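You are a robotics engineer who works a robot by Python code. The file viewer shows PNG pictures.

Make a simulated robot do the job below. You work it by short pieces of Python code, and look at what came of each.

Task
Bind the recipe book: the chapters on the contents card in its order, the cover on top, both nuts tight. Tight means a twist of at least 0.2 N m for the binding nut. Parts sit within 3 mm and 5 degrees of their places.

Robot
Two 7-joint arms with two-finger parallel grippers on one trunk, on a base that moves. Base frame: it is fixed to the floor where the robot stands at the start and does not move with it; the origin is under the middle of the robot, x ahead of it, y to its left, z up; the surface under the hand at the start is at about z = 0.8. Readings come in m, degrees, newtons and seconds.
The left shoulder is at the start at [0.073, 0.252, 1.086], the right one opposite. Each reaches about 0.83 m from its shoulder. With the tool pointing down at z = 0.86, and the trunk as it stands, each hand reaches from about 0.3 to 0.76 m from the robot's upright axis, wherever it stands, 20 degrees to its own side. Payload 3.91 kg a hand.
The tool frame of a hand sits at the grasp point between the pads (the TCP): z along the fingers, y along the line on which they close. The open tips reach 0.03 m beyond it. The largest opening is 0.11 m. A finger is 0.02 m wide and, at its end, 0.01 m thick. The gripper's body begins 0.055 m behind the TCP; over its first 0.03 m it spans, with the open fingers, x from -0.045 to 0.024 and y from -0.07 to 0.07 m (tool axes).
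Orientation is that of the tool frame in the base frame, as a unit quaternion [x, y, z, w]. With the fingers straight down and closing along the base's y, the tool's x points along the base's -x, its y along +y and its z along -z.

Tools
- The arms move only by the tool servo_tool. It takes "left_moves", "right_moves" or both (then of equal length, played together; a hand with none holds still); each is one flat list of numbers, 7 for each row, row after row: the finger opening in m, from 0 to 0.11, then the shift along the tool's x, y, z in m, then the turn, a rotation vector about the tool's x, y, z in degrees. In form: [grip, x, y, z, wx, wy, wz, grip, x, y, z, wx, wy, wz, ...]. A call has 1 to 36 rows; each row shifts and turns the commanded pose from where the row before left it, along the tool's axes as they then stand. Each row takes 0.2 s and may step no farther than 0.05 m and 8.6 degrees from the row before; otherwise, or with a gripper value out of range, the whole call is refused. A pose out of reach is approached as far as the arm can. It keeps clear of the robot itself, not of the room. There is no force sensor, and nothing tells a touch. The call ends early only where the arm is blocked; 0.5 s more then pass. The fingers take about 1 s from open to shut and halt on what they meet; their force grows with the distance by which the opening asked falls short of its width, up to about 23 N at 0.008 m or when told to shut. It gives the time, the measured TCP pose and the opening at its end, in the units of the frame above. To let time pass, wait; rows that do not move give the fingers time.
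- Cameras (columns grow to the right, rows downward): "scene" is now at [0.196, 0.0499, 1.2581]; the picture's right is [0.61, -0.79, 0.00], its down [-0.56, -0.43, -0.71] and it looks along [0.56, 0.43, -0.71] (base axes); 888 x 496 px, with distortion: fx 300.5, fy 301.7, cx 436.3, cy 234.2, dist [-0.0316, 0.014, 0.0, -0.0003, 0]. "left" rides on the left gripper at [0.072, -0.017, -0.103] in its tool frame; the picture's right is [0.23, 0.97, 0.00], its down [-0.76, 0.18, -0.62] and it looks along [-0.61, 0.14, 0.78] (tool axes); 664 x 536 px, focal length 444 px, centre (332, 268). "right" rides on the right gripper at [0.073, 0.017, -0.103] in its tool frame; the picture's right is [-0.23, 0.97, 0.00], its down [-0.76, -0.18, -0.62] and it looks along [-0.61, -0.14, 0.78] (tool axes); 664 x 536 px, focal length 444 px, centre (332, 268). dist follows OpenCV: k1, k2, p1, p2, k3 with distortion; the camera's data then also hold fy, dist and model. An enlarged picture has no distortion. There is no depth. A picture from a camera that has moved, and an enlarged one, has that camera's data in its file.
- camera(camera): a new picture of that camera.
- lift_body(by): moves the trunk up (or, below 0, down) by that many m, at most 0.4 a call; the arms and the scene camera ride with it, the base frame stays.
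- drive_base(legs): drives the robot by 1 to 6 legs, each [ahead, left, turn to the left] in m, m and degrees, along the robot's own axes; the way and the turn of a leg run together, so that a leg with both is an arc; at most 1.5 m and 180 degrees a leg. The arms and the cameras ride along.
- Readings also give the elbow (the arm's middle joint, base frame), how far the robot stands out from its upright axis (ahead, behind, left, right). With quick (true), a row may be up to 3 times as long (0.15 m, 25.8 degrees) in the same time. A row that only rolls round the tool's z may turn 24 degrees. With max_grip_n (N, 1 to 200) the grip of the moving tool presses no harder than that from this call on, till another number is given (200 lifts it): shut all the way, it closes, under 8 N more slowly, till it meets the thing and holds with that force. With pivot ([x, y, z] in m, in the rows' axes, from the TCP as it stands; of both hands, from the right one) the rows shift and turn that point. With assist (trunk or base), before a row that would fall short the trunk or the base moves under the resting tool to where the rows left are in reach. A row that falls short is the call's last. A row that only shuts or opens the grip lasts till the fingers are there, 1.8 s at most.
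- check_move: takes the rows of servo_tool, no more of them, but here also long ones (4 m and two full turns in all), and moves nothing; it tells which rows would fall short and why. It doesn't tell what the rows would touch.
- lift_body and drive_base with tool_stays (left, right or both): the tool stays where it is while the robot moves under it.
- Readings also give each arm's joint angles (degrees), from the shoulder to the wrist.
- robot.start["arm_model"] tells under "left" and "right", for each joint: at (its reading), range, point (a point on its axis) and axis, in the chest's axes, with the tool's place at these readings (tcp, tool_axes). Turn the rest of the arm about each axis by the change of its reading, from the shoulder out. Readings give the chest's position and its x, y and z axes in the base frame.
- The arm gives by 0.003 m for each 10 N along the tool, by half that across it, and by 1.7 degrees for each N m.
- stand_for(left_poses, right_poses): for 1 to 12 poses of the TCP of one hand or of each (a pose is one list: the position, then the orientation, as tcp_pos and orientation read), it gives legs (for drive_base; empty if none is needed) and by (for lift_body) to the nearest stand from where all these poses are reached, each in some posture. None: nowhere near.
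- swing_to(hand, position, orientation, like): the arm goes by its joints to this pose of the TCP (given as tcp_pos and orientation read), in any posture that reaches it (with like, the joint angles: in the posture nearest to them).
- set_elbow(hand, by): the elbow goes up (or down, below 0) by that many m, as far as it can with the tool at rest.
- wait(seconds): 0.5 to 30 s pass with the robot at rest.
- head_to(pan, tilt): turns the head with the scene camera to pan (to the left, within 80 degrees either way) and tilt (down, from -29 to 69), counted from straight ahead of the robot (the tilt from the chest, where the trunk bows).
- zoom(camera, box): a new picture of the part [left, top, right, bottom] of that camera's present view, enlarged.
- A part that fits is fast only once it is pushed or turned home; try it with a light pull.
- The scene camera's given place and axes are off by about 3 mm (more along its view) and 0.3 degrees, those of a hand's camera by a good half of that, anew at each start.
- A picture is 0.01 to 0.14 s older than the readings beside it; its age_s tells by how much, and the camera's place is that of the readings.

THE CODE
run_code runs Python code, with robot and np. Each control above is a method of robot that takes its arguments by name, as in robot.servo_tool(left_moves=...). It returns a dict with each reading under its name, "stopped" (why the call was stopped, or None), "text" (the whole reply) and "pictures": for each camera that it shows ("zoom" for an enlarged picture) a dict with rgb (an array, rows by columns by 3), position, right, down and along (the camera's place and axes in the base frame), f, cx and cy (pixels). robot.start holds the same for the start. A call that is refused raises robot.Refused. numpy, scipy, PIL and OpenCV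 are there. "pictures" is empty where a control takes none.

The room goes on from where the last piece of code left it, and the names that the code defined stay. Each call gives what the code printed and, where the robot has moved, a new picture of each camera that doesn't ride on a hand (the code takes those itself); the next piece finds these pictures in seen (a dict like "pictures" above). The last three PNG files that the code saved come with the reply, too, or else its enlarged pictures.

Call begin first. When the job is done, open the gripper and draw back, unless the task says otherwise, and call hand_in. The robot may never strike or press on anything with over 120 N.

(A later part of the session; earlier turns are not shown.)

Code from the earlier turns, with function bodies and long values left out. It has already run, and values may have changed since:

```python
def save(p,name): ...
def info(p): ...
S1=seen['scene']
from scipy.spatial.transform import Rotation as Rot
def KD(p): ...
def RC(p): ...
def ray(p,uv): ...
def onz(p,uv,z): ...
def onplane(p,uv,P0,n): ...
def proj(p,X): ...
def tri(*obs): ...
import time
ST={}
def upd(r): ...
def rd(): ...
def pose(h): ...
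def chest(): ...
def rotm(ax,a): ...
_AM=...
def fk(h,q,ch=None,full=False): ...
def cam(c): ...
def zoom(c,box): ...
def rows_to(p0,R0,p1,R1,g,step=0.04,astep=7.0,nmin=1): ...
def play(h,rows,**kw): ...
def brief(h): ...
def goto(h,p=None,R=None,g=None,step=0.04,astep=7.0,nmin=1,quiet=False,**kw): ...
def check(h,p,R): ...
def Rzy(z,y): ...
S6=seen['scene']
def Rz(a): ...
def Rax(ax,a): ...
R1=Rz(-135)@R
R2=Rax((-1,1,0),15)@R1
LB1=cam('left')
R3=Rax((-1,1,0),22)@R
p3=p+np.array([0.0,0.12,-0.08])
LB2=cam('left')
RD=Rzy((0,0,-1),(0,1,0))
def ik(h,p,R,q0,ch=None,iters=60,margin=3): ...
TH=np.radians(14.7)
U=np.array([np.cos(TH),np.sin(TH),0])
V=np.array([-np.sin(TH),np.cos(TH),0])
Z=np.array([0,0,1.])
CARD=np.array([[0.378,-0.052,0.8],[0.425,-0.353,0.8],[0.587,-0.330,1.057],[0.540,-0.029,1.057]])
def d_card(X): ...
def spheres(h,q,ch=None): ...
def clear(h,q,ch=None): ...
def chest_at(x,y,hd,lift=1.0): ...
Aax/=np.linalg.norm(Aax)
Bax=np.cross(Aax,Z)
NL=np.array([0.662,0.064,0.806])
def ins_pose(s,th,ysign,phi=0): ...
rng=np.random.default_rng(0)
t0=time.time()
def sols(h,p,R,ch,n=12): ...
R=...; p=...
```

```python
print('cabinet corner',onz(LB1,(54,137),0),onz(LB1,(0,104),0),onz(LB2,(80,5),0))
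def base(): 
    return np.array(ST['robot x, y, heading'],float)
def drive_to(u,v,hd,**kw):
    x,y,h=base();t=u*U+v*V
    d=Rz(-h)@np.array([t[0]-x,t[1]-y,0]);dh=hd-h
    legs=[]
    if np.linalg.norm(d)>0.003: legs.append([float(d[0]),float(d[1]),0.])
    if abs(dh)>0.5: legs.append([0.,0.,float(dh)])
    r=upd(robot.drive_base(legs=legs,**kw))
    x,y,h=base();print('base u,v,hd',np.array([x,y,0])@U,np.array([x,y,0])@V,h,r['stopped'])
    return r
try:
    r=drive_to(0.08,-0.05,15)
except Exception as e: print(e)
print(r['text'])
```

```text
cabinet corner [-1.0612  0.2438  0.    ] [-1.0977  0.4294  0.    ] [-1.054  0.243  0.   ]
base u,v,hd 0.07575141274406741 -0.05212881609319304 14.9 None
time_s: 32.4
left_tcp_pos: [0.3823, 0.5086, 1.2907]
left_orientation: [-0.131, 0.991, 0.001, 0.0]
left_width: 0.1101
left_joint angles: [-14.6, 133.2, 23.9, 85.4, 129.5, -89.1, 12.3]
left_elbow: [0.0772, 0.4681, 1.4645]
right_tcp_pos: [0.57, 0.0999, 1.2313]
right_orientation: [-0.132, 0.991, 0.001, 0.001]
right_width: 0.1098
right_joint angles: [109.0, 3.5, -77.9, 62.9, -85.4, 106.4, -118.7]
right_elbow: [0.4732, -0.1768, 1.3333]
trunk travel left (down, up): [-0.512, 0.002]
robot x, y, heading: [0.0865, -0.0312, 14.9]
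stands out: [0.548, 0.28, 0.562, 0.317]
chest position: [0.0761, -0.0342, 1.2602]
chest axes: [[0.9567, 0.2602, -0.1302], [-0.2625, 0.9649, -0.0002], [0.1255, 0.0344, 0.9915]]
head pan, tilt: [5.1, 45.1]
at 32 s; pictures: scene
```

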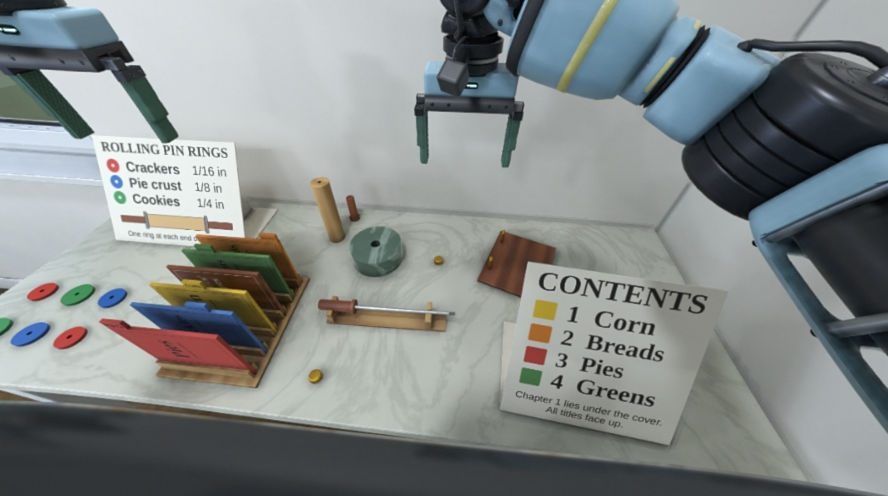

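```python
TC={}
for h in('left','right'):
    pc=cam(h);p,R=pose(h)
    TC[h]=(R.T@(np.array(pc['position'])-p),Rot.from_matrix(R.T@RC(pc)).as_matrix());print(h,TC[h])
def lookpose(h,cpos,target,heading,uv=(332,140)):
    # camera at cpos, target at pixel uv, tool -x about along heading (deg)
    t,Rc=TC[h];dt=Rc@np.array([(uv[0]-332)/444.4,(uv[1]-268)/444.4,1]);dt/=np.linalg.norm(dt)
    dw=np.array(target,float)-cpos;dw/=np.linalg.norm(dw)
    yw=Rz(heading)@np.array([0,1.,0])
    R=Rzy(dw,yw)@Rzy(dt,(0,1,0)).T
    return np.array(cpos)-R@t,R
def predict(h,p1,R1,n=8):
    p0,R0=pose(h);q=np.array(ST[h+'_joint angles']);rv=Rot.from_matrix(R0.T@R1).as_rotvec();m={}
    for t in np.linspace(0,1,n+1)[1:]:
        q,ok=ik(h,p0+t*(np.array(p1)-p0),R0@Rot.from_rotvec(rv*t).as_matrix(),q,margin=0)
        for k,x in clear(h,q).items(): m[k]=round(float(min(m.get(k,9),x)),3)
        if not ok: m['fail']=t;break
    return np.round(q),m
def sgo(h,p,R,minclear=0.03,**kw):
    c=check(h,p,R);q,m=predict(h,p,R)
    if not c.startswith('every row') or min(m['card'],m['rwall'],m['bwall'])<minclear:
        print('NOT MOVED',c,q,m);return False
    r=goto(h,p,R,**kw);print('  clear',{k:round(float(x),3) for k,x in clear(h,ST[h+'_joint angles']).items()})
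    return not r['stopped']
BC=np.array([0.755,0.0,0.81])
p,R=lookpose('right',np.array([0.60,0.08,1.17]),BC,0);print(p,R)
if sgo('right',p,R):
    V1=cam('right');save(V1,'a.png')
```

```text
left (array([ 0.0718, -0.0181, -0.1046]), array([[ 0.224 , -0.7629, -0.6065],
       [ 0.9746,  0.1751,  0.1396],
       [-0.0003, -0.6224,  0.7827]]))
right (array([ 0.0719,  0.0178, -0.1038]), array([[-0.2248, -0.7624, -0.6068],
       [ 0.9744, -0.1763, -0.1395],
       [-0.0006, -0.6226,  0.7825]]))
[0.6732 0.0481 1.0706] [[-0.9987  0.0458  0.0214]
 [ 0.0432  0.9933 -0.1073]
 [-0.0262 -0.1063 -0.994 ]]
right err mm [ 1.7  0.8 -1.9] deg [-0.17  0.22 -0.1 ] q [98.2, 3.1, -91.3, 45.4, -93.0, 94.3, -119.9] w 0.1098
  clear {'card': 0.128, 'rwall': 0.301, 'bwall': 0.165}
at 34 s; pictures: scene, a.png
```

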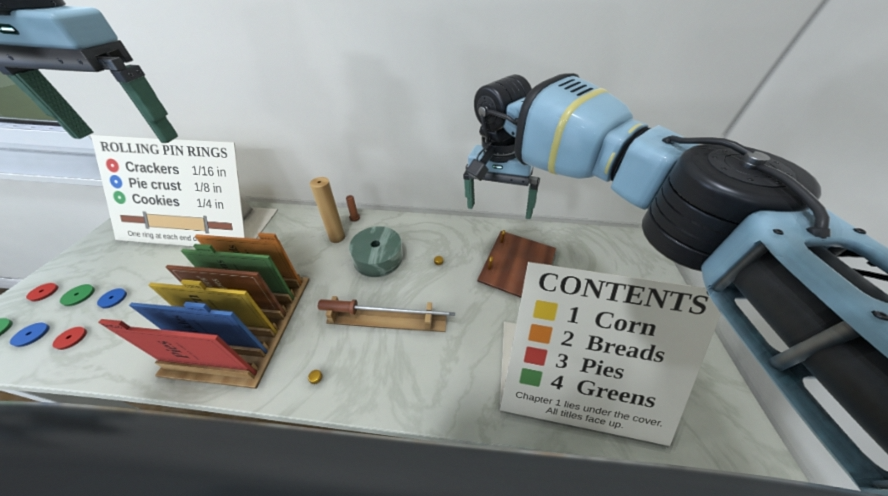

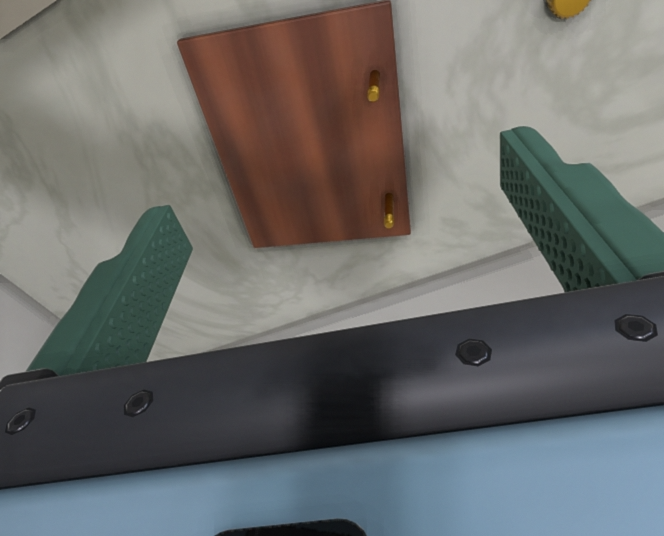

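```python
def zoom_on(c,pc,pts,pad=15):
    uv=proj(pc,np.array(pts));a=uv.min(0)-pad;b=uv.max(0)+pad
    H,W=pc['rgb'].shape[:2]
    return zoom(c,[max(0,a[0]),max(0,a[1]),min(W,b[0]),min(H,b[1])])
BCOR=[NL,NL+0.2*Aax,NL+0.2*Aax+0.17*Bax,NL+0.17*Bax]
V1z=zoom_on('right',V1,BCOR);save(V1z,'a.png')
VV=[V1];VZ=[V1z]
for i,(cp,hd) in enumerate([((0.66,0.20,1.10),-45),((0.56,0.16,1.06),-25)]):
    p,R=lookpose('right',np.array(cp),BC,hd);print(p)
    if sgo('right',p,R):
        v=cam('right');VV.append(v);VZ.append(zoom_on('right',v,BCOR));save(VZ[-1],'bc'[i]+'.png')
```

```text
[0.7028 0.1115 1.0187]
NOT MOVED right hand would fall short: row 4, 5, 6, 7 (row 4: the arm is stretched; short by 0.005 m and 3.0 degrees; the last pose is in reach with the trunk moved by -0.1 m; with assist the robot looks for a place from which the rows are in reach) [ 96. -11. -95.  24. -97.  91. -99.] {'card': 0.111, 'rwall': 0.301, 'bwall': 0.138, 'fail': np.float64(0.625)}
[0.6425 0.0896 0.993 ]
right err mm [ 0.2  1.7 -0.5] deg [ 0.36 -0.15  0.16] q [93.5, -2.0, -101.1, 56.0, -108.6, 87.1, -76.0] w 0.1098
  clear {'card': 0.074, 'rwall': 0.301, 'bwall': 0.195}
at 35 s; pictures: scene, a.png, c.png
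```

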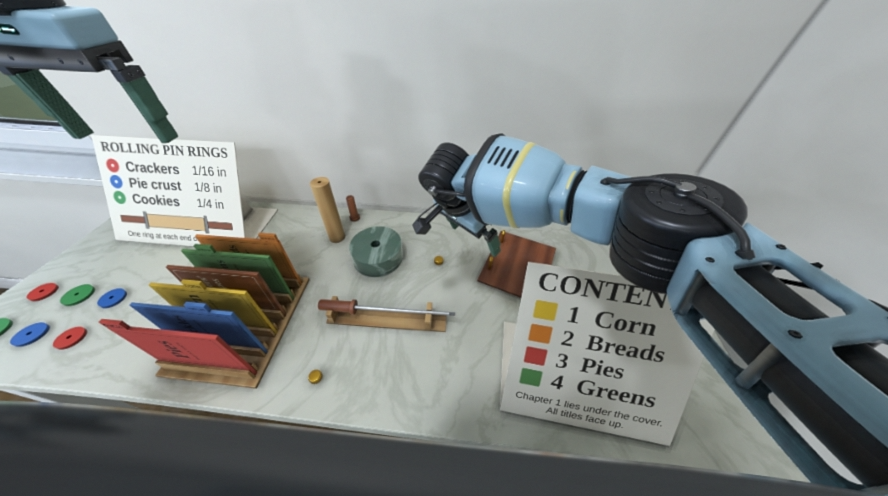

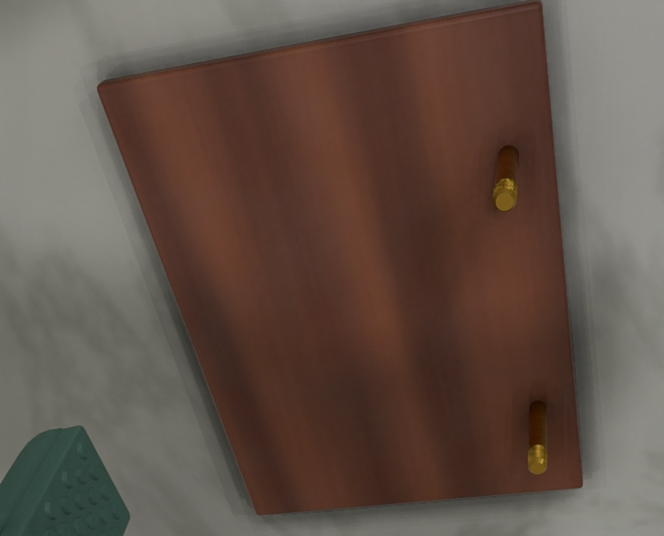

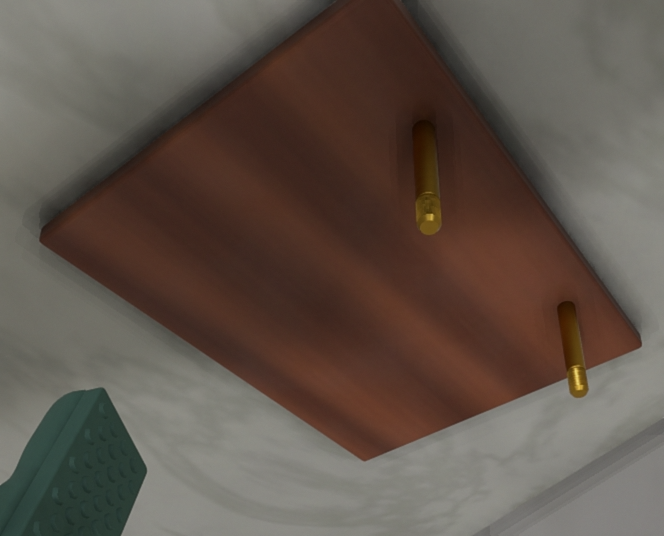

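```python
A_,C_=VZ
for n,a,c in [('p1top',(505,201),(429,226)),('p2top',(537,466),(578,391)),('p1bot',(508,155),(425,129)),('p2bot',(539,408),(567,307)),('nr',(99,89),(41,239)),('fr',(258,513),(365,460)),('fl',(581,487),(640,345))]:
    print(n,tri((A_,a),(C_,c)))
sgo('right',(0.62,-0.05,1.2),Rz(15)@RD)
p,R=lookpose('left',np.array([0.60,0.30,1.08]),BC,-55);print(p)
if sgo('left',p,R):
    v=cam('left');VV.append(v);VZ.append(zoom_on('left',v,BCOR+[BCOR[0]+0.05*Z,BCOR[1]+0.05*Z]));save(VZ[-1],'b.png');save(v,'a.png')
```

```text
p1top (array([0.7101, 0.0451, 0.8562]), [array([0.6, 0.5]), array([-0.8, -0.2])])
p2top (array([0.819 , 0.0343, 0.8556]), [array([0.4, 0.3]), array([-0.6, -0.1])])
p1bot (array([0.7105, 0.0449, 0.8093]), [array([1.4, 1.2]), array([-2. , -0.5])])
p2bot (array([0.8197, 0.0347, 0.8102]), [array([0.5, 0.4]), array([-0.7, -0.2])])
nr (array([ 0.6498, -0.0988,  0.8071]), [array([-0.5, -0.5]), array([0.5, 0.2])])
fr (array([ 0.8513, -0.1166,  0.8095]), [array([0.8, 0.6]), array([-1. , -0.2])])
fl (array([0.8688, 0.0452, 0.8074]), [array([0.1, 0.1]), array([-0.1, -0. ])])
right err mm [-1.2 -0.1  2.1] deg [-0.34 -0.04  0.4 ] q [109.0, 28.2, -84.3, 81.0, -81.8, 102.7, -125.9] w 0.1098
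  clear {'card': 0.193, 'rwall': 0.17, 'bwall': 0.246}
[0.6611 0.2029 1.023 ]
NOT MOVED left hand would fall short: row 10, 11, 12, 13 (row 10: joint 1, 2 at its end (1 is at the shoulder); short by 0.022 m and 4.0 degrees; another posture of the arm reaches the last pose; with assist the robot looks for a place from which the rows are in reach) [-66. 147.  63.  77. 126. -59. -26.] {'card': 0.278, 'rwall': 0.753, 'bwall': 0.186, 'fail': np.float64(0.75)}
at 37 s; pictures: scene
```

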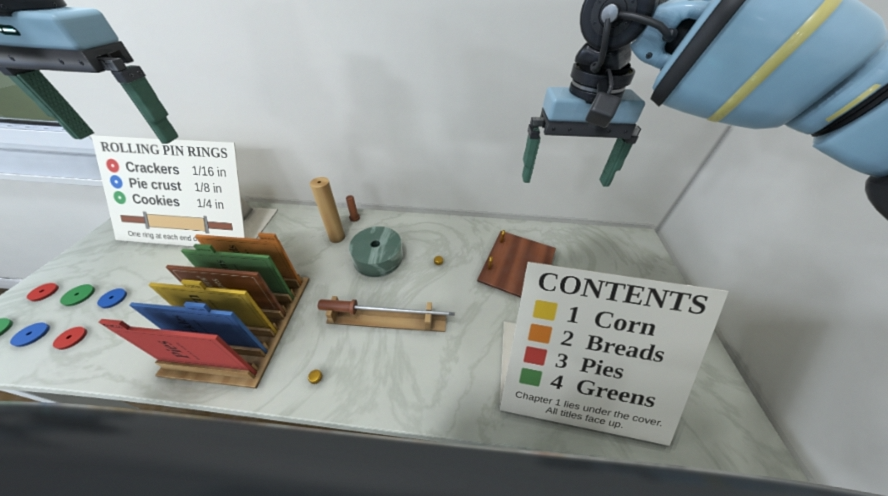

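```python
pL,RL=p,R
p1=np.array([0.55,0.30,1.2])
for q in sols('left',p1,RL,None,24):
    P=fk('left',q,None,True)[2];print(np.round(q),P[3])
```

```text
[-50. 144.  54.  77. 147. -68. -54.] [0.2235 0.4497 1.3931]
[-52. 143.  58.  77. 143. -69. -52.] [0.2237 0.4544 1.3841]
[137. -20. 141.  77.  69.  89.  67.] [0.3064 0.1901 1.4421]
[104.  41. -81.  77. -64.  85. 141.] [0.2365 0.4739 1.2915]
[137. -20. 141.  77.  69.  89.  67.] [0.3064 0.1901 1.4421]
[138. -19. 143.  77.  68.  88.  67.] [0.3044 0.1938 1.4456]
[ 132.   34. -131.   77.  -28.   66.  123.] [0.2236 0.4417 1.4059]
[137. -20. 142.  77.  68.  88.  67.] [0.3054 0.1919 1.4438]
[ 83.  32. -42.  77. -89. 105. 146.] [0.2665 0.4429 1.2035]
[-50. 144.  54.  77. -33.  68. 126.] [0.2235 0.4497 1.3931]
[-50. 144.  54.  77. -33.  68. 126.] [0.2235 0.4497 1.3931]
[ 137.  -20.  142.   77. -112.  -88. -113.] [0.3056 0.1915 1.4434]
[-53. 142.  60.  77. 142. -70. -51.] [0.2239 0.4566 1.3797]
[-50. 144.  54.  77. -33.  68. 126.] [0.2234 0.4496 1.3932]
[-50. 144.  54.  77. -33.  68. 126.] [0.2235 0.4496 1.3931]
[-51. 144.  56.  77. -35.  68. 127.] [0.2234 0.4516 1.3898]
at 37 s; pictures: none, as the robot has not moved
```

```python
def swing(h,p,R,like):
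    r=upd(robot.swing_to(hand=h,position=[float(x) for x in p],orientation=[float(x) for x in Rot.from_matrix(R).as_quat()],like=[float(x) for x in like]))
    print('swing',r['stopped']);brief(h);return r
qa=np.array(ST['left_joint angles']);qb=np.array([104,41,-81,77,116,-85,-39.])
low=9
for t in np.linspace(0,1,9):
    pp,RR,P,A=fk('left',qa+t*(qb-qa),None,True);print(pp,P[3]);low=min(low,pp[2],P[3][2])
if low>1.13:
    swing('left',p1,RL,qb)
    if sgo('left',pL,RL):
        v=cam('left');VV.append(v);VZ.append(zoom_on('left',v,BCOR+[BCOR[0]+0.05*Z,BCOR[1]+0.05*Z]));save(VZ[-1],'b.png');save(v,'a.png')
```

```text
[0.383  0.5083 1.2894] [0.0775 0.4707 1.4662]
[0.3196 0.583  1.2853] [0.0053 0.4986 1.4315]
[0.2796 0.6225 1.2448] [-0.039   0.5201  1.3737]
[0.2804 0.6267 1.1882] [-0.0474  0.5358  1.3071]
[0.3219 0.598  1.1404] [-0.0198  0.5447  1.2485]
[0.3885 0.5413 1.119 ] [0.0365 0.5452 1.2121]
[0.4586 0.4649 1.1282] [0.1083 0.5349 1.2073]
[0.5148 0.3801 1.1605] [0.1798 0.5116 1.2358]
[0.55   0.3001 1.2036] [0.2362 0.474  1.2923]
at 37 s; pictures: none, as the robot has not moved
```

```python
swing('left',p1,RL,qb)
if sgo('left',pL,RL):
    v=cam('left');VV.append(v);VZ.append(zoom_on('left',v,BCOR+[BCOR[0]+0.05*Z,BCOR[1]+0.05*Z]));save(VZ[-1],'b.png');save(v,'a.png')
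```

```text
swing None
left p [0.5506 0.301  1.1999] z [ 0.1282 -0.4924 -0.8609] y [ 0.8891  0.4416 -0.1202] w 0.1101 q [100.4, 40.4, -76.3, 76.6, 113.0, -87.1, -37.7] elb [0.2377, 0.4696, 1.2795]
left err mm [-0.4 -1.3 -0.8] deg [ 0.24  0.   -0.11] q [87.2, 12.5, -79.9, 42.7, 104.6, -74.0, -51.9] w 0.1101
  clear {'card': 0.213, 'rwall': 0.677, 'bwall': 0.123}
at 44 s; pictures: scene, b.png, a.png
```

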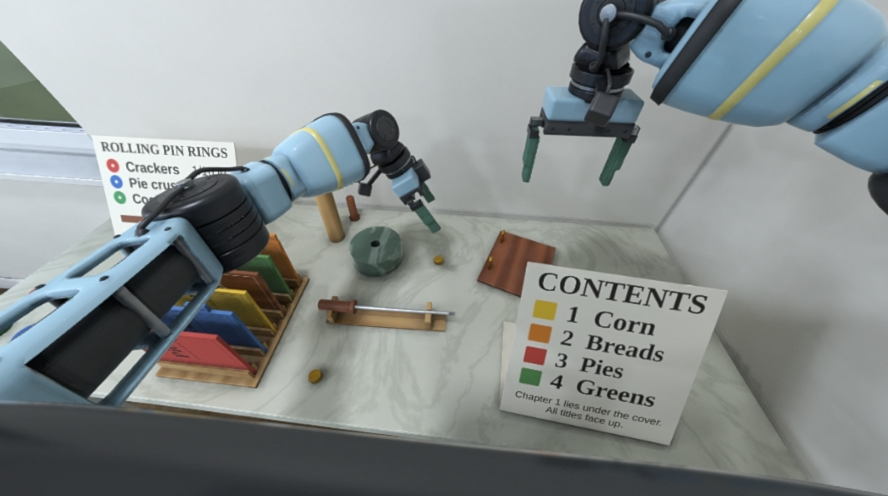

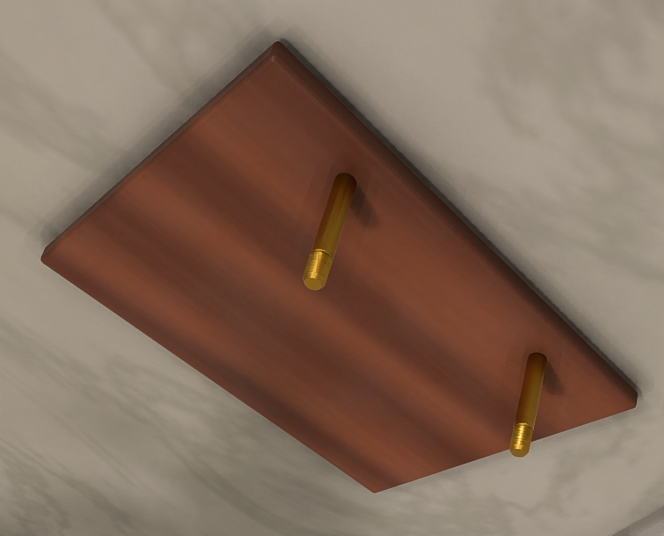

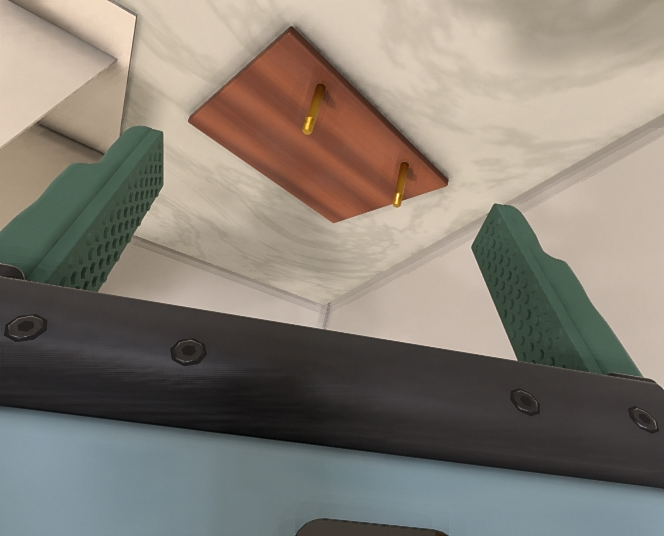

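```python
D_=VZ[2]
for n,a,c,d in [('p1top',(505,201),(429,226),(313,283)),('p2top',(537,466),(578,391),(519,452)),('p1bot',(508,155),(425,129),(345,181)),('p2bot',(539,408),(567,307),(537,359)),('nr',(99,89),(41,239),(41,261)),('fr',(258,513),(365,460),(374,492)),('fl',(581,487),(640,345),(636,406))]:
    print(n,tri((A_,a),(C_,c),(D_,d)))
print('nl',onz(D_,(274,55),0.808),onz(D_,(279,41),0.8))
print('card foot',onz(VV[2],(136,13),0.802),'corner',onz(VV[2],(328,305),0.8))
RKC=np.array([0.36,0.56,0.9])
sgo('left',(0.55,0.3,1.15),RL)
p,R=lookpose('left',np.array([0.30,0.30,1.25]),RKC,50);print(p,R)
if sgo('left',p,R):
    K1=cam('left');save(K1,'a.png')
```

```text
p1top (array([0.7102, 0.0451, 0.8565]), [array([0.7, 0.9]), array([-0.6,  0.4]), array([-0.4, -0.9])])
p2top (array([0.8192, 0.0343, 0.856 ]), [array([0.6, 1.3]), array([-0.1,  1. ]), array([-0.9, -2.2])])
p1bot (array([0.7101, 0.045 , 0.8101]), [array([1.5, 0.9]), array([-2.1,  0.2]), array([ 0.2, -0.4])])
p2bot (array([0.819 , 0.0349, 0.8113]), [array([0.7, 0.2]), array([-0.9,  0.7]), array([ 0.2, -0.7])])
nr (array([ 0.6492, -0.0976,  0.809 ]), [array([-0.4, -1.7]), array([-0.4,  1.1]), array([1.4, 0. ])])
fr (array([ 0.8506, -0.1161,  0.8101]), [array([0.8, 0.3]), array([-1.2, -0. ]), array([0.4, 0.1])])
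fl (array([0.8685, 0.0453, 0.8081]), [array([0.2, 0.5]), array([0.1, 0.9]), array([-0.4, -1.5])])
nl [0.6655 0.0656 0.808 ] [0.6658 0.0642 0.8   ]
card foot [ 0.5733 -0.0196  0.802 ] corner [ 1.0521 -0.3931  0.8   ]
left err mm [-1.  -0.8 -0.2] deg [-0.16 -0.13  0.1 ] q [96.1, 42.0, -77.7, 79.8, 111.0, -82.0, -38.9] w 0.1101
  clear {'card': 0.336, 'rwall': 0.8, 'bwall': 0.207}
[0.3255 0.3949 1.1679] [[-0.5707 -0.8211 -0.0059]
 [-0.7915  0.5482  0.27  ]
 [-0.2184  0.1587 -0.9629]]
left err mm [1. 2. 1.] deg [0.16 0.39 0.16] q [113.0, 67.6, -89.4, 127.0, 92.5, -109.8, 97.9] w 0.1101
  clear {'card': 0.419, 'rwall': 0.805, 'bwall': 0.412}
at 50 s; pictures: scene, a.png
```

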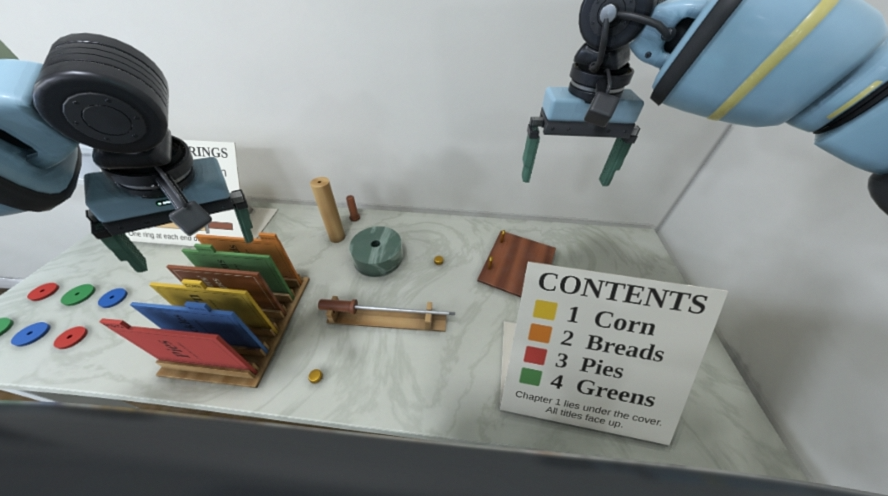

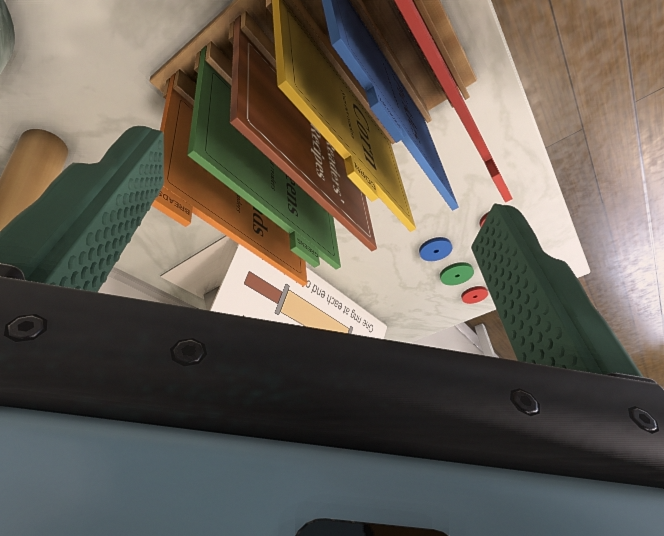

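```python
P1=np.array([0.7102,0.0451,0.8563]);P2=np.array([0.8193,0.0343,0.8563])
K1z=zoom('left',[150,0,520,298]);save(K1z,'c.png')
KK=[];KZ=[]
for i,(cp,hd) in enumerate([((0.16,0.50,1.30),15),((0.36,0.42,1.33),60)]):
    p,R=lookpose('left',np.array(cp),RKC+[0,0.01,0.05],hd,uv=(332,150));print(p)
    if sgo('left',p,R):
        v=cam('left');KK.append(v);KZ.append(zoom('left',[130,0,530,322]));save(KZ[-1],'ab'[i]+'.png')
```

```text
[0.2401 0.5335 1.2059]
left err mm [-2.5 -1.1 -0.8] deg [-0.06 -0.66 -0.4 ] q [114.4, 96.6, -80.4, 115.7, 99.9, -105.6, 19.2] w 0.1101
  clear {'card': 0.53, 'rwall': 0.805, 'bwall': 0.494}
[0.3659 0.4896 1.2226]
left err mm [2.4 0.3 0.9] deg [0.07 0.6  0.17] q [116.8, 65.5, -89.7, 93.1, 102.4, -114.0, 76.9] w 0.1101
  clear {'card': 0.529, 'rwall': 0.804, 'bwall': 0.327}
at 55 s; pictures: scene, c.png, a.png, b.png
```

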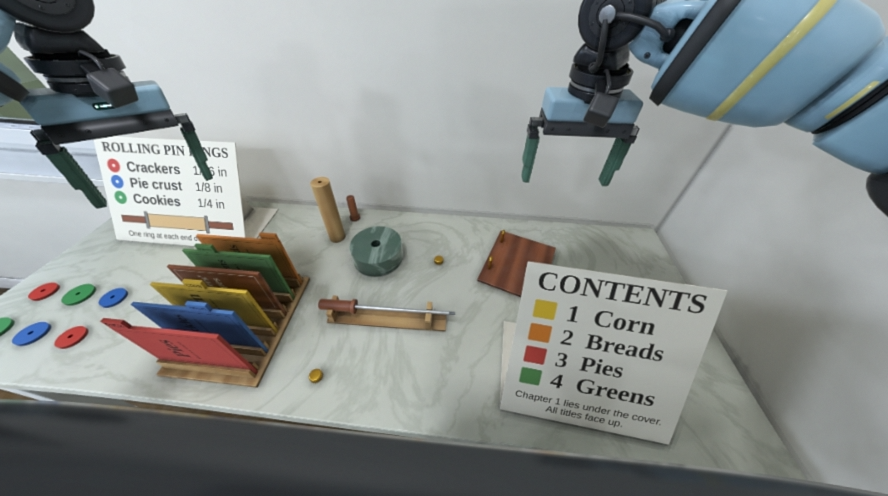

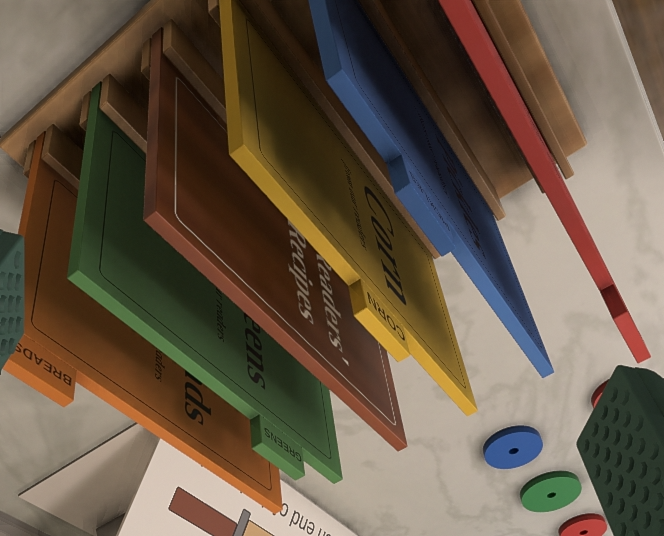

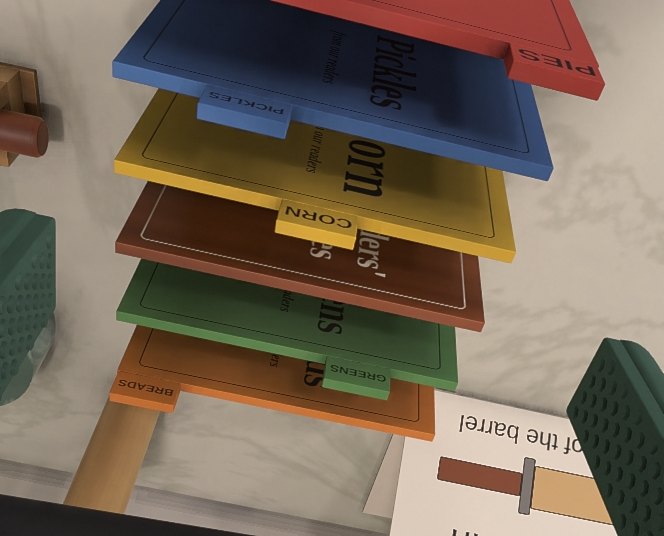

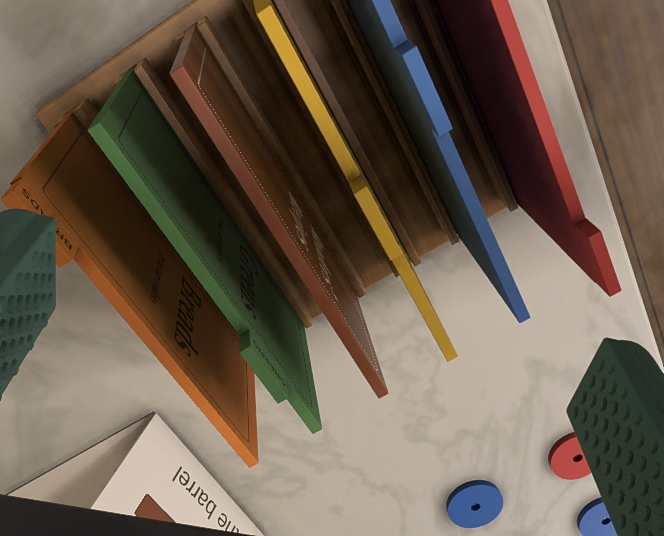

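```python
obs={'yRL':[(472,415),(513,262),(448,361)],'yFL':[(478,408),(515,251),(457,356)],'yRR':[(229,154),(114,172),None],'yFR':[(243,149),(115,160),None],
'cRL':[(401,450),(483,331),(379,398)],'cRR':[(144,219),(116,252),(170,74)],'gRL':[(337,483),(456,390),(314,433)],'gRR':[(68,277),(117,320),(88,130)],
'oRL':[(278,512),(433,441),(251,466)],'oTabRR':[None,(109,401),(2,197)],'bRL':[(543,377),(551,180),(520,322)],'bRR':[(326,82),(112,77),None],'rTabRL':[(641,363),(598,100),(610,296)],
'yTabRR':[(353,317),(275,233),None],'yTabRL':[(400,361),(354,249),None],'gBot':[(101,80),None,(135,66)],'cBot':[(163,28),None,(196,24)]}
RP={}
for k,o in obs.items():
    X,e=tri(*[(p,uv) for p,uv in zip([K1z,KZ[0],KZ[1]],o) if uv]);RP[k]=X;print(k,X,e)
for k in 'ycgb':
    d=RP[k+'RL']-RP[k+'RR'];print(k,np.linalg.norm(d),np.degrees(np.arctan2(d[1],d[0]))-90)
```

```text
yRL [0.3135 0.6474 0.9694] [array([-1.1,  1.4]), array([-0.1, -2.2]), array([0.4, 0.3])]
yFL [0.3085 0.6455 0.9681] [array([0.4, 1.9]), array([ 0.5, -1.7]), array([-1.3, -0.8])]
yRR [0.3654 0.4545 0.9683] [array([-0.,  0.]), array([0., 0.])]
yFR [0.359  0.4539 0.9694] [array([ 0.7, -1.3]), array([0.2, 1.2])]
cRL [0.3574 0.6594 0.9683] [array([-0.3,  1.2]), array([-0.2, -1.9]), array([-0.2,  0.4])]
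cRR [0.4082 0.4659 0.9686] [array([1.1, 0.6]), array([-0.3, -0.7]), array([-1.1,  0.2])]
gRL [0.4004 0.6698 0.9693] [array([0. , 1.3]), array([-0.1, -1.7]), array([-0.5,  0.2])]
gRR [0.4517 0.4771 0.9686] [array([0.6, 1. ]), array([-0.2, -1.1]), array([-1. ,  0.1])]
oRL [0.4436 0.6805 0.9693] [array([-0.3,  1.9]), array([-0. , -2.3]), array([-0.5,  0.3])]
oTabRR [0.4929 0.4889 0.9917] [array([-0.5, -0.5]), array([0.2, 0.9])]
bRL [0.2708 0.6371 0.9679] [array([1.6, 0.5]), array([-1.2, -2.3]), array([-1.6,  1.6])]
bRR [0.3219 0.4434 0.9693] [array([ 0.1, -0.1]), array([0.1, 0.1])]
rTabRL [0.2276 0.6233 0.9903] [array([0. , 1.1]), array([-0.4, -2.6]), array([-0.7,  0.7])]
yTabRR [0.3457 0.5335 0.9889] [array([-0.,  0.]), array([ 0., -0.])]
yTabRL [0.3352 0.5699 0.988 ] [array([-0.7,  1.2]), array([ 0. , -1.3])]
gBot [0.4472 0.4768 0.8035] [array([-0.4, -0. ]), array([ 0.4, -0. ])]
cBot [0.402  0.4649 0.8081] [array([-0.2, -0. ]), array([ 0.3, -0.1])]
y 0.19967967783202675 15.073324098630692
c 0.2000699717181507 14.719750710112379
g 0.19937022981892918 14.902558076796524
b 0.20028385367698004 14.796080079051606
at 55 s; pictures: none, as the robot has not moved
```

```python
Aax=(P2-P1);Aax[2]=0;Aax/=np.linalg.norm(Aax);Bax=np.cross(Aax,Z);PM=(P1+P2)/2
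print(Aax,Bax,(np.array([0.6658,0.0645,0])-P1)@Aax,(np.array([0.6658,0.0645,0])-P1)@Bax,(np.array([0.6492,-0.0976,0])-P1)@Bax,(np.array([0.8685,0.0453,0])-P1)@Aax)
def ins_pose(th,dz=0,ysign=-1,L=0.135):
    d=Bax*np.cos(np.radians(th))+Z*np.sin(np.radians(th));n=np.cross(d,Aax)
    return PM+Z*dz+d*L,Rzy(-d,ysign*n)
def jm(h,q): 
    r=_AM[h]['rng'];return np.minimum(q-r[:,0],r[:,1]-q).min()
for u,v,hd in [(0.12,-0.1,45),(0.11,-0.1,55),(0.10,-0.1,65),(0.11,-0.03,55),(0.11,-0.17,55)]:
    xy=u*U+v*V;ch=chest_at(xy[0],xy[1],hd,1.0)
    p,R=ins_pose(13,-0.02)
    so=[q for q in sols('right',p,R,ch,40) if q[1]<88 and q[2]<0 and q[5]>0]
    so.sort(key=lambda q:q[2])
    print(u,v,hd)
    for q in so[::2]: print('   ',np.round(q),{k:round(float(x),3) for k,x in clear('right',q,ch).items()},fk('right',q,ch,True)[2][3])
```

```text
[ 0.9951 -0.0985  0.    ] [-0.0985 -0.9951  0.    ] -0.046095138984361524 -0.014931783617920686 0.1480150380129368 0.15751033235647288
0.12 -0.1 45
    [  83.   66. -144.   78.   65.   59.  -76.] {'card': 0.023, 'rwall': 0.101, 'bwall': 0.131} [ 0.6338 -0.3517  1.1913]
    [  77.   69. -135.   78.   60.   56.  -74.] {'card': 0.019, 'rwall': 0.09, 'bwall': 0.131} [ 0.6272 -0.3647  1.185 ]
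    [  68.   71. -121.   78.   53.   53.  -71.] {'card': 0.012, 'rwall': 0.077, 'bwall': 0.131} [ 0.6178 -0.3802  1.1755]
    [ 41.  73. -84.  78.  37.  46. -63.] {'card': 0.0, 'rwall': 0.057, 'bwall': 0.131} [ 0.5949 -0.4072  1.1516]
    [  9.  67. -37.  78.   8.  41. -45.] {'card': -0.006, 'rwall': 0.044, 'bwall': 0.131} [ 0.5551 -0.4311  1.1072]
    [  7.  65. -33.  78.   4.  41. -42.] {'card': -0.005, 'rwall': 0.044, 'bwall': 0.131} [ 0.5495 -0.4326  1.1008]
    [  5.  64. -29.  78.  -1.  41. -39.] {'card': -0.005, 'rwall': 0.045, 'bwall': 0.131} [ 0.5437 -0.4337  1.0941]
    [  1.  60. -21.  78. -10.  41. -33.] {'card': -0.007, 'rwall': 0.047, 'bwall': 0.131} [ 0.5312 -0.4346  1.0795]
    [ -2.  53.  -8.  78. -27.  44. -22.] {'card': -0.012, 'rwall': 0.057, 'bwall': 0.131} [ 0.5077 -0.4305  1.0514]
0.11 -0.1 55
    [  78.   78. -144.   81.   67.   64.  -79.] {'card': 0.035, 'rwall': 0.119, 'bwall': 0.131} [ 0.6495 -0.3288  1.2015]
    [  69.   79. -132.   81.   63.   61.  -78.] {'card': 0.03, 'rwall': 0.11, 'bwall': 0.131} [ 0.644  -0.34    1.1975]
    [ 37.  82. -93.  81.  55.  56. -74.] {'card': 0.02, 'rwall': 0.091, 'bwall': 0.131} [ 0.63   -0.3634  1.1866]
    [ 24.  82. -78.  81.  51.  54. -73.] {'card': 0.017, 'rwall': 0.085, 'bwall': 0.131} [ 0.6249 -0.3704  1.1822]
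    [-14.  76. -29.  81.  35.  48. -64.] {'card': 0.0, 'rwall': 0.064, 'bwall': 0.131} [ 0.5981 -0.3989  1.1576]
    [-23.  69. -12.  81.  20.  44. -54.] {'card': -0.009, 'rwall': 0.055, 'bwall': 0.131} [ 0.5746 -0.4146  1.1343]
    [-25.  61.  -0.  81.   1.  43. -42.] {'card': -0.012, 'rwall': 0.053, 'bwall': 0.131} [ 0.5461 -0.4243  1.1042]
0.1 -0.1 65
    [  68.   85. -144.   82.   73.   73.  -83.] {'card': 0.049, 'rwall': 0.15, 'bwall': 0.131} [ 0.6656 -0.2825  1.2104]
0.11 -0.03 55
    [  71.   79. -144.   72.   64.   73.  -74.] {'card': 0.025, 'rwall': 0.149, 'bwall': 0.131} [ 0.6248 -0.2757  1.1982]
    [  6.  82. -64.  72.  48.  64. -67.] {'card': 0.004, 'rwall': 0.143, 'bwall': 0.131} [ 0.5988 -0.317   1.184 ]
    [-26.  75. -20.  72.  31.  58. -59.] {'card': -0.023, 'rwall': 0.123, 'bwall': 0.131} [ 0.5709 -0.3451  1.1623]
0.11 -0.17 55
    [  82.   73. -144.   86.   74.   57.  -86.] {'card': 0.048, 'rwall': 0.075, 'bwall': 0.131} [ 0.6771 -0.3668  1.1987]
    [  70.   76. -127.   86.   68.   53.  -84.] {'card': 0.043, 'rwall': 0.058, 'bwall': 0.131} [ 0.6684 -0.3875  1.1896]
    [  56.   78. -110.   86.   63.   49.  -82.] {'card': 0.039, 'rwall': 0.046, 'bwall': 0.131} [ 0.6609 -0.4017  1.1814]
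    [ 47.  78. -98.  86.  60.  47. -81.] {'card': 0.037, 'rwall': 0.039, 'bwall': 0.131} [ 0.6557 -0.4101  1.1759]
    [ 18.  77. -63.  86.  49.  42. -75.] {'card': 0.032, 'rwall': 0.022, 'bwall': 0.131} [ 0.6393 -0.4314  1.1584]
    [-12.  66. -18.  86.  16.  33. -53.] {'card': 0.025, 'rwall': 0.002, 'bwall': 0.131} [ 0.5929 -0.4645  1.1086]
    [-15.  60.  -9.  86.  -0.  32. -42.] {'card': 0.024, 'rwall': 0.002, 'bwall': 0.131} [ 0.5723 -0.4699  1.0865]
at 55 s; pictures: none, as the robot has not moved
```

```python
def ins_pose(th,dz=0,phi=0,s=0.0,ysign=-1,L=0.135):
    d=Bax*np.cos(np.radians(th))+Z*np.sin(np.radians(th));n=np.cross(d,Aax)
    back=d*np.cos(np.radians(phi))+Aax*np.sin(np.radians(phi))
    return PM+Z*dz+d*L+s*Aax,Rzy(-back,ysign*n)
for phi,s in[(20,0.0),(20,0.02),(0,0.04)]:
 for u,v,hd in [(0.13,-0.13,40),(0.12,-0.13,50),(0.11,-0.13,60)]:
    xy=u*U+v*V;ch=chest_at(xy[0],xy[1],hd,1.0)
    p,R=ins_pose(13,-0.02,phi,s)
    so=[q for q in sols('right',p,R,ch,30) if q[1]<88 and q[2]<0 and q[5]>0]
    so.sort(key=lambda q:q[2])
    print(phi,s,'|',u,v,hd)
    for q in so[::max(1,len(so)//4)]: print('   ',np.round(q),{k:round(float(x),3) for k,x in clear('right',q,ch).items()},fk('right',q,ch,True)[2][3])
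```

```text
20 0.0 | 0.13 -0.13 40
    [ 48.  58. -78.  59.   0.  63. -34.] {'card': 0.003, 'rwall': 0.063, 'bwall': 0.089} [ 0.6014 -0.3995  1.1056]
    [ 31.  53. -42.  59. -26.  65. -21.] {'card': -0.006, 'rwall': 0.065, 'bwall': 0.089} [ 0.5694 -0.4059  1.0621]
    [ 27.  50. -33.  59. -34.  67. -17.] {'card': -0.009, 'rwall': 0.07, 'bwall': 0.089} [ 0.5594 -0.4034  1.0487]
    [ 26.  48. -29.  59. -38.  69. -16.] {'card': -0.012, 'rwall': 0.073, 'bwall': 0.089} [ 0.5543 -0.401   1.0418]
    [ 22.  41. -12.  59. -54.  74. -10.] {'card': -0.027, 'rwall': 0.093, 'bwall': 0.089} [ 0.5343 -0.3859  1.0151]
20 0.0 | 0.12 -0.13 50
    [  79.   64. -144.   66.   48.   72.  -61.] {'card': 0.058, 'rwall': 0.119, 'bwall': 0.089} [ 0.6648 -0.3245  1.1793]
    [ 39.  70. -78.  66.  15.  63. -44.] {'card': 0.024, 'rwall': 0.068, 'bwall': 0.089} [ 0.629  -0.3866  1.1366]
    [ 16.  65. -41.  66.  -7.  62. -32.] {'card': 0.006, 'rwall': 0.058, 'bwall': 0.089} [ 0.6007 -0.4051  1.1011]
    [ 12.  62. -31.  66. -14.  63. -28.] {'card': 0.002, 'rwall': 0.058, 'bwall': 0.089} [ 0.5907 -0.4079  1.0884]
    [  6.  55. -14.  66. -30.  66. -20.] {'card': -0.005, 'rwall': 0.064, 'bwall': 0.089} [ 0.5677 -0.407   1.0584]
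20 0.0 | 0.11 -0.13 60
    [  74.   74. -144.   69.   52.   76.  -66.] {'card': 0.073, 'rwall': 0.137, 'bwall': 0.089} [ 0.6792 -0.2989  1.1897]
    [  70.   76. -138.   69.   49.   75.  -65.] {'card': 0.07, 'rwall': 0.134, 'bwall': 0.089} [ 0.6769 -0.3059  1.188 ]
    [ -8.  73. -30.  69.  12.  64. -45.] {'card': 0.024, 'rwall': 0.075, 'bwall': 0.089} [ 0.6304 -0.3792  1.1412]
    [ -9.  73. -29.  69.  11.  64. -45.] {'card': 0.023, 'rwall': 0.074, 'bwall': 0.089} [ 0.6291 -0.3804  1.1397]
20 0.02 | 0.13 -0.13 40
    [  79.   48. -144.   52.   48.   75.  -52.] {'card': 0.036, 'rwall': 0.125, 'bwall': 0.07} [ 0.6433 -0.3248  1.1551]
    [ 45.  55. -68.  52.  -8.  67. -29.] {'card': -0.008, 'rwall': 0.077, 'bwall': 0.07} [ 0.5979 -0.3859  1.0898]
    [ 35.  50. -42.  52. -29.  70. -20.] {'card': -0.016, 'rwall': 0.082, 'bwall': 0.07} [ 0.5763 -0.3868  1.0593]
    [ 31.  46. -30.  51. -39.  73. -17.] {'card': -0.02, 'rwall': 0.089, 'bwall': 0.07} [ 0.5653 -0.3821  1.0438]
    [ 27.  36.  -2.  51. -65.  82.  -9.] {'card': -0.043, 'rwall': 0.123, 'bwall': 0.07} [ 0.5391 -0.3542  1.0075]
20 0.02 | 0.12 -0.13 50
    [  72.   64. -133.   59.   42.   73.  -55.] {'card': 0.052, 'rwall': 0.116, 'bwall': 0.07} [ 0.6598 -0.3294  1.1649]
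    [ 48.  68. -91.  59.  20.  67. -45.] {'card': 0.027, 'rwall': 0.085, 'bwall': 0.07} [ 0.6385 -0.3669  1.1385]
    [ 13.  58. -24.  59. -24.  68. -23.] {'card': -0.009, 'rwall': 0.073, 'bwall': 0.07} [ 0.5864 -0.393   1.0698]
    [ 10.  50.  -7.  59. -40.  72. -16.] {'card': -0.017, 'rwall': 0.085, 'bwall': 0.07} [ 0.5657 -0.3861  1.0414]
20 0.02 | 0.11 -0.13 60
    [  72.   72. -144.   63.   53.   79.  -63.] {'card': 0.078, 'rwall': 0.13, 'bwall': 0.07} [ 0.6798 -0.2892  1.1816]
    [  65.   74. -132.   63.   48.   77.  -61.] {'card': 0.072, 'rwall': 0.13, 'bwall': 0.07} [ 0.6757 -0.3024  1.1784]
    [ 38.  77. -94.  63.  34.  72. -55.] {'card': 0.054, 'rwall': 0.113, 'bwall': 0.07} [ 0.6624 -0.3322  1.1659]
    [  6.  75. -48.  63.  18.  68. -47.] {'card': 0.031, 'rwall': 0.091, 'bwall': 0.07} [ 0.6428 -0.3596  1.1446]
    [ -8.  67. -20.  63.  -0.  67. -37.] {'card': 0.008, 'rwall': 0.079, 'bwall': 0.07} [ 0.6187 -0.3786  1.1162]
    [-10.  65. -13.  63.  -6.  67. -33.] {'card': 0.001, 'rwall': 0.077, 'bwall': 0.07} [ 0.6103 -0.3823  1.1057]
    [-11.  64. -12.  63.  -7.  67. -33.] {'card': 0.0, 'rwall': 0.077, 'bwall': 0.07} [ 0.6092 -0.3827  1.1043]
0 0.04 | 0.13 -0.13 40
    [  64.   62. -108.   68.   41.   48.  -59.] {'card': 0.021, 'rwall': 0.056, 'bwall': 0.093} [ 0.619  -0.4025  1.1467]
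    [ 50.  63. -85.  68.  25.  44. -51.] {'card': 0.014, 'rwall': 0.044, 'bwall': 0.093} [ 0.6018 -0.4192  1.1244]
    [ 50.  63. -85.  68.  25.  44. -51.] {'card': 0.014, 'rwall': 0.043, 'bwall': 0.093} [ 0.6011 -0.4198  1.1235]
    [ 42.  62. -72.  68.  15.  43. -45.] {'card': 0.012, 'rwall': 0.04, 'bwall': 0.093} [ 0.5904 -0.4264  1.1097]
    [ 27.  57. -45.  68.  -9.  42. -31.] {'card': 0.009, 'rwall': 0.04, 'bwall': 0.093} [ 0.5634 -0.4335  1.0751]
    [ 15.  43. -10.  68. -48.  51. -10.] {'card': -0.009, 'rwall': 0.07, 'bwall': 0.093} [ 0.5164 -0.4141  1.0145]
0 0.04 | 0.12 -0.13 50
    [  81.   68. -144.   73.   67.   61.  -73.] {'card': 0.051, 'rwall': 0.101, 'bwall': 0.093} [ 0.6617 -0.3448  1.1896]
    [  58.   73. -109.   73.   51.   53.  -67.] {'card': 0.036, 'rwall': 0.069, 'bwall': 0.093} [ 0.6423 -0.3828  1.1689]
    [  5.  66. -30.  73.   6.  42. -42.] {'card': 0.011, 'rwall': 0.038, 'bwall': 0.093} [ 0.5857 -0.4291  1.1032]
    [ -0.  61. -18.  73.  -8.  42. -33.] {'card': 0.009, 'rwall': 0.04, 'bwall': 0.093} [ 0.5682 -0.4321  1.0819]
    [ -3.  54.  -6.  73. -23.  44. -24.] {'card': 0.004, 'rwall': 0.047, 'bwall': 0.093} [ 0.5478 -0.4298  1.0566]
0 0.04 | 0.11 -0.13 60
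    [  75.   78. -144.   76.   70.   67.  -77.] {'card': 0.065, 'rwall': 0.124, 'bwall': 0.093} [ 0.6758 -0.3172  1.1997]
    [  44.   82. -104.   76.   60.   61.  -73.] {'card': 0.052, 'rwall': 0.099, 'bwall': 0.093} [ 0.6631 -0.3457  1.1899]
    [ 30.  82. -88.  76.  57.  59. -72.] {'card': 0.048, 'rwall': 0.093, 'bwall': 0.093} [ 0.6587 -0.3536  1.1861]
    [-21.  74. -21.  76.  34.  49. -61.] {'card': 0.024, 'rwall': 0.061, 'bwall': 0.093} [ 0.6248 -0.3957  1.1536]
    [-24.  71. -13.  76.  27.  47. -56.] {'card': 0.018, 'rwall': 0.055, 'bwall': 0.093} [ 0.614  -0.4042  1.1423]
at 55 s; pictures: none, as the robot has not moved
```

```python
r=drive_to(0.11,-0.13,60)
robot.head_to(pan=-60,tilt=45);r=rd();print(r['text'])
```

```text
base u,v,hd 0.11510342428079429 -0.12872176085975306 60.5 None
time_s: 60.2
left_tcp_pos: [-0.032, 0.4671, 1.2235]
left_orientation: [0.805, -0.59, 0.0, 0.063]
left_width: 0.1101
left_joint angles: [116.8, 65.5, -89.7, 93.0, 102.3, -114.0, 76.9]
left_elbow: [-0.2524, 0.3099, 1.3117]
right_tcp_pos: [0.5286, 0.265, 1.203]
right_orientation: [-0.504, 0.864, 0.0, 0.002]
right_width: 0.1098
right_joint angles: [109.2, 28.2, -85.3, 80.8, -81.2, 101.8, -126.0]
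right_elbow: [0.6257, -0.018, 1.3251]
trunk travel left (down, up): [-0.513, 0.001]
robot x, y, heading: [0.144, -0.0953, 60.5]
stands out: [0.556, 0.28, 0.607, 0.453]
chest position: [0.1342, -0.1098, 1.2618]
chest axes: [[0.4862, 0.8647, -0.1262], [-0.8717, 0.4901, 0.0], [0.0618, 0.11, 0.992]]
head pan, tilt: [-60.0, 45.1]
at 60 s; pictures: scene
```

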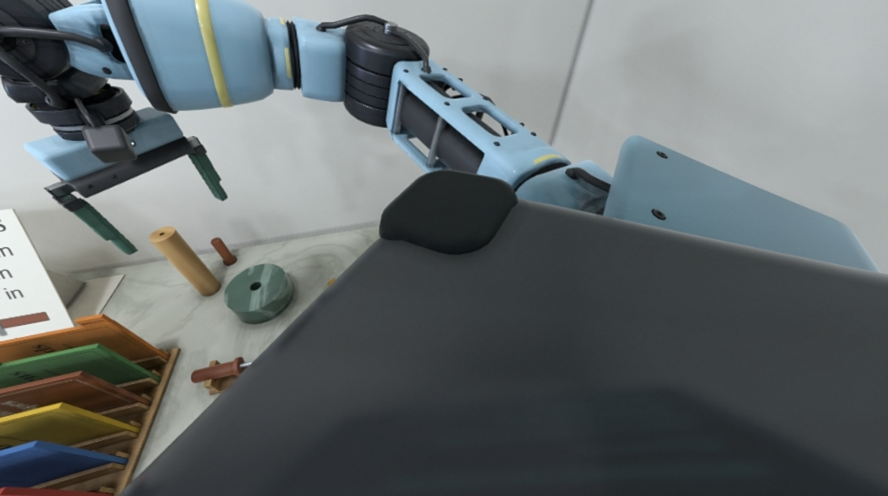

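```python
PHI=20
RPICK=Rzy(-(Z*np.cos(np.radians(PHI))+V*np.sin(np.radians(PHI))),U)
print(RPICK)
pA=np.array([0.62,0.16,1.22])
print(predict('right',pA,RPICK))
sgo('right',pA,RPICK)
pB,RB=ins_pose(13,0.33,PHI,0.01)
print(pB,predict('right',pB,RB),check('right',pB,RB))
```

```text
[[-0.2385  0.9673  0.0868]
 [ 0.9089  0.2538 -0.3308]
 [-0.342  -0.     -0.9397]]
(array([ 120.,   38., -102.,   83.,  -73.,  115.,   -1.]), {'card': 0.182, 'rwall': 0.304, 'bwall': 0.175})
right err mm [ 0.   0.8 -0.8] deg [-0.06  0.15  0.21] q [130.3, 35.3, -117.7, 83.0, -64.3, 106.6, -4.1] w 0.1098
  clear {'card': 0.207, 'rwall': 0.303, 'bwall': 0.176}
[ 0.7617 -0.0922  1.2167] (array([ 139.,  120., -110.,  102.,  -39.,   68.,   33.]), {'card': 0.085, 'rwall': 0.018, 'bwall': 0.072}) every row is in reach
at 65 s; pictures: scene
```

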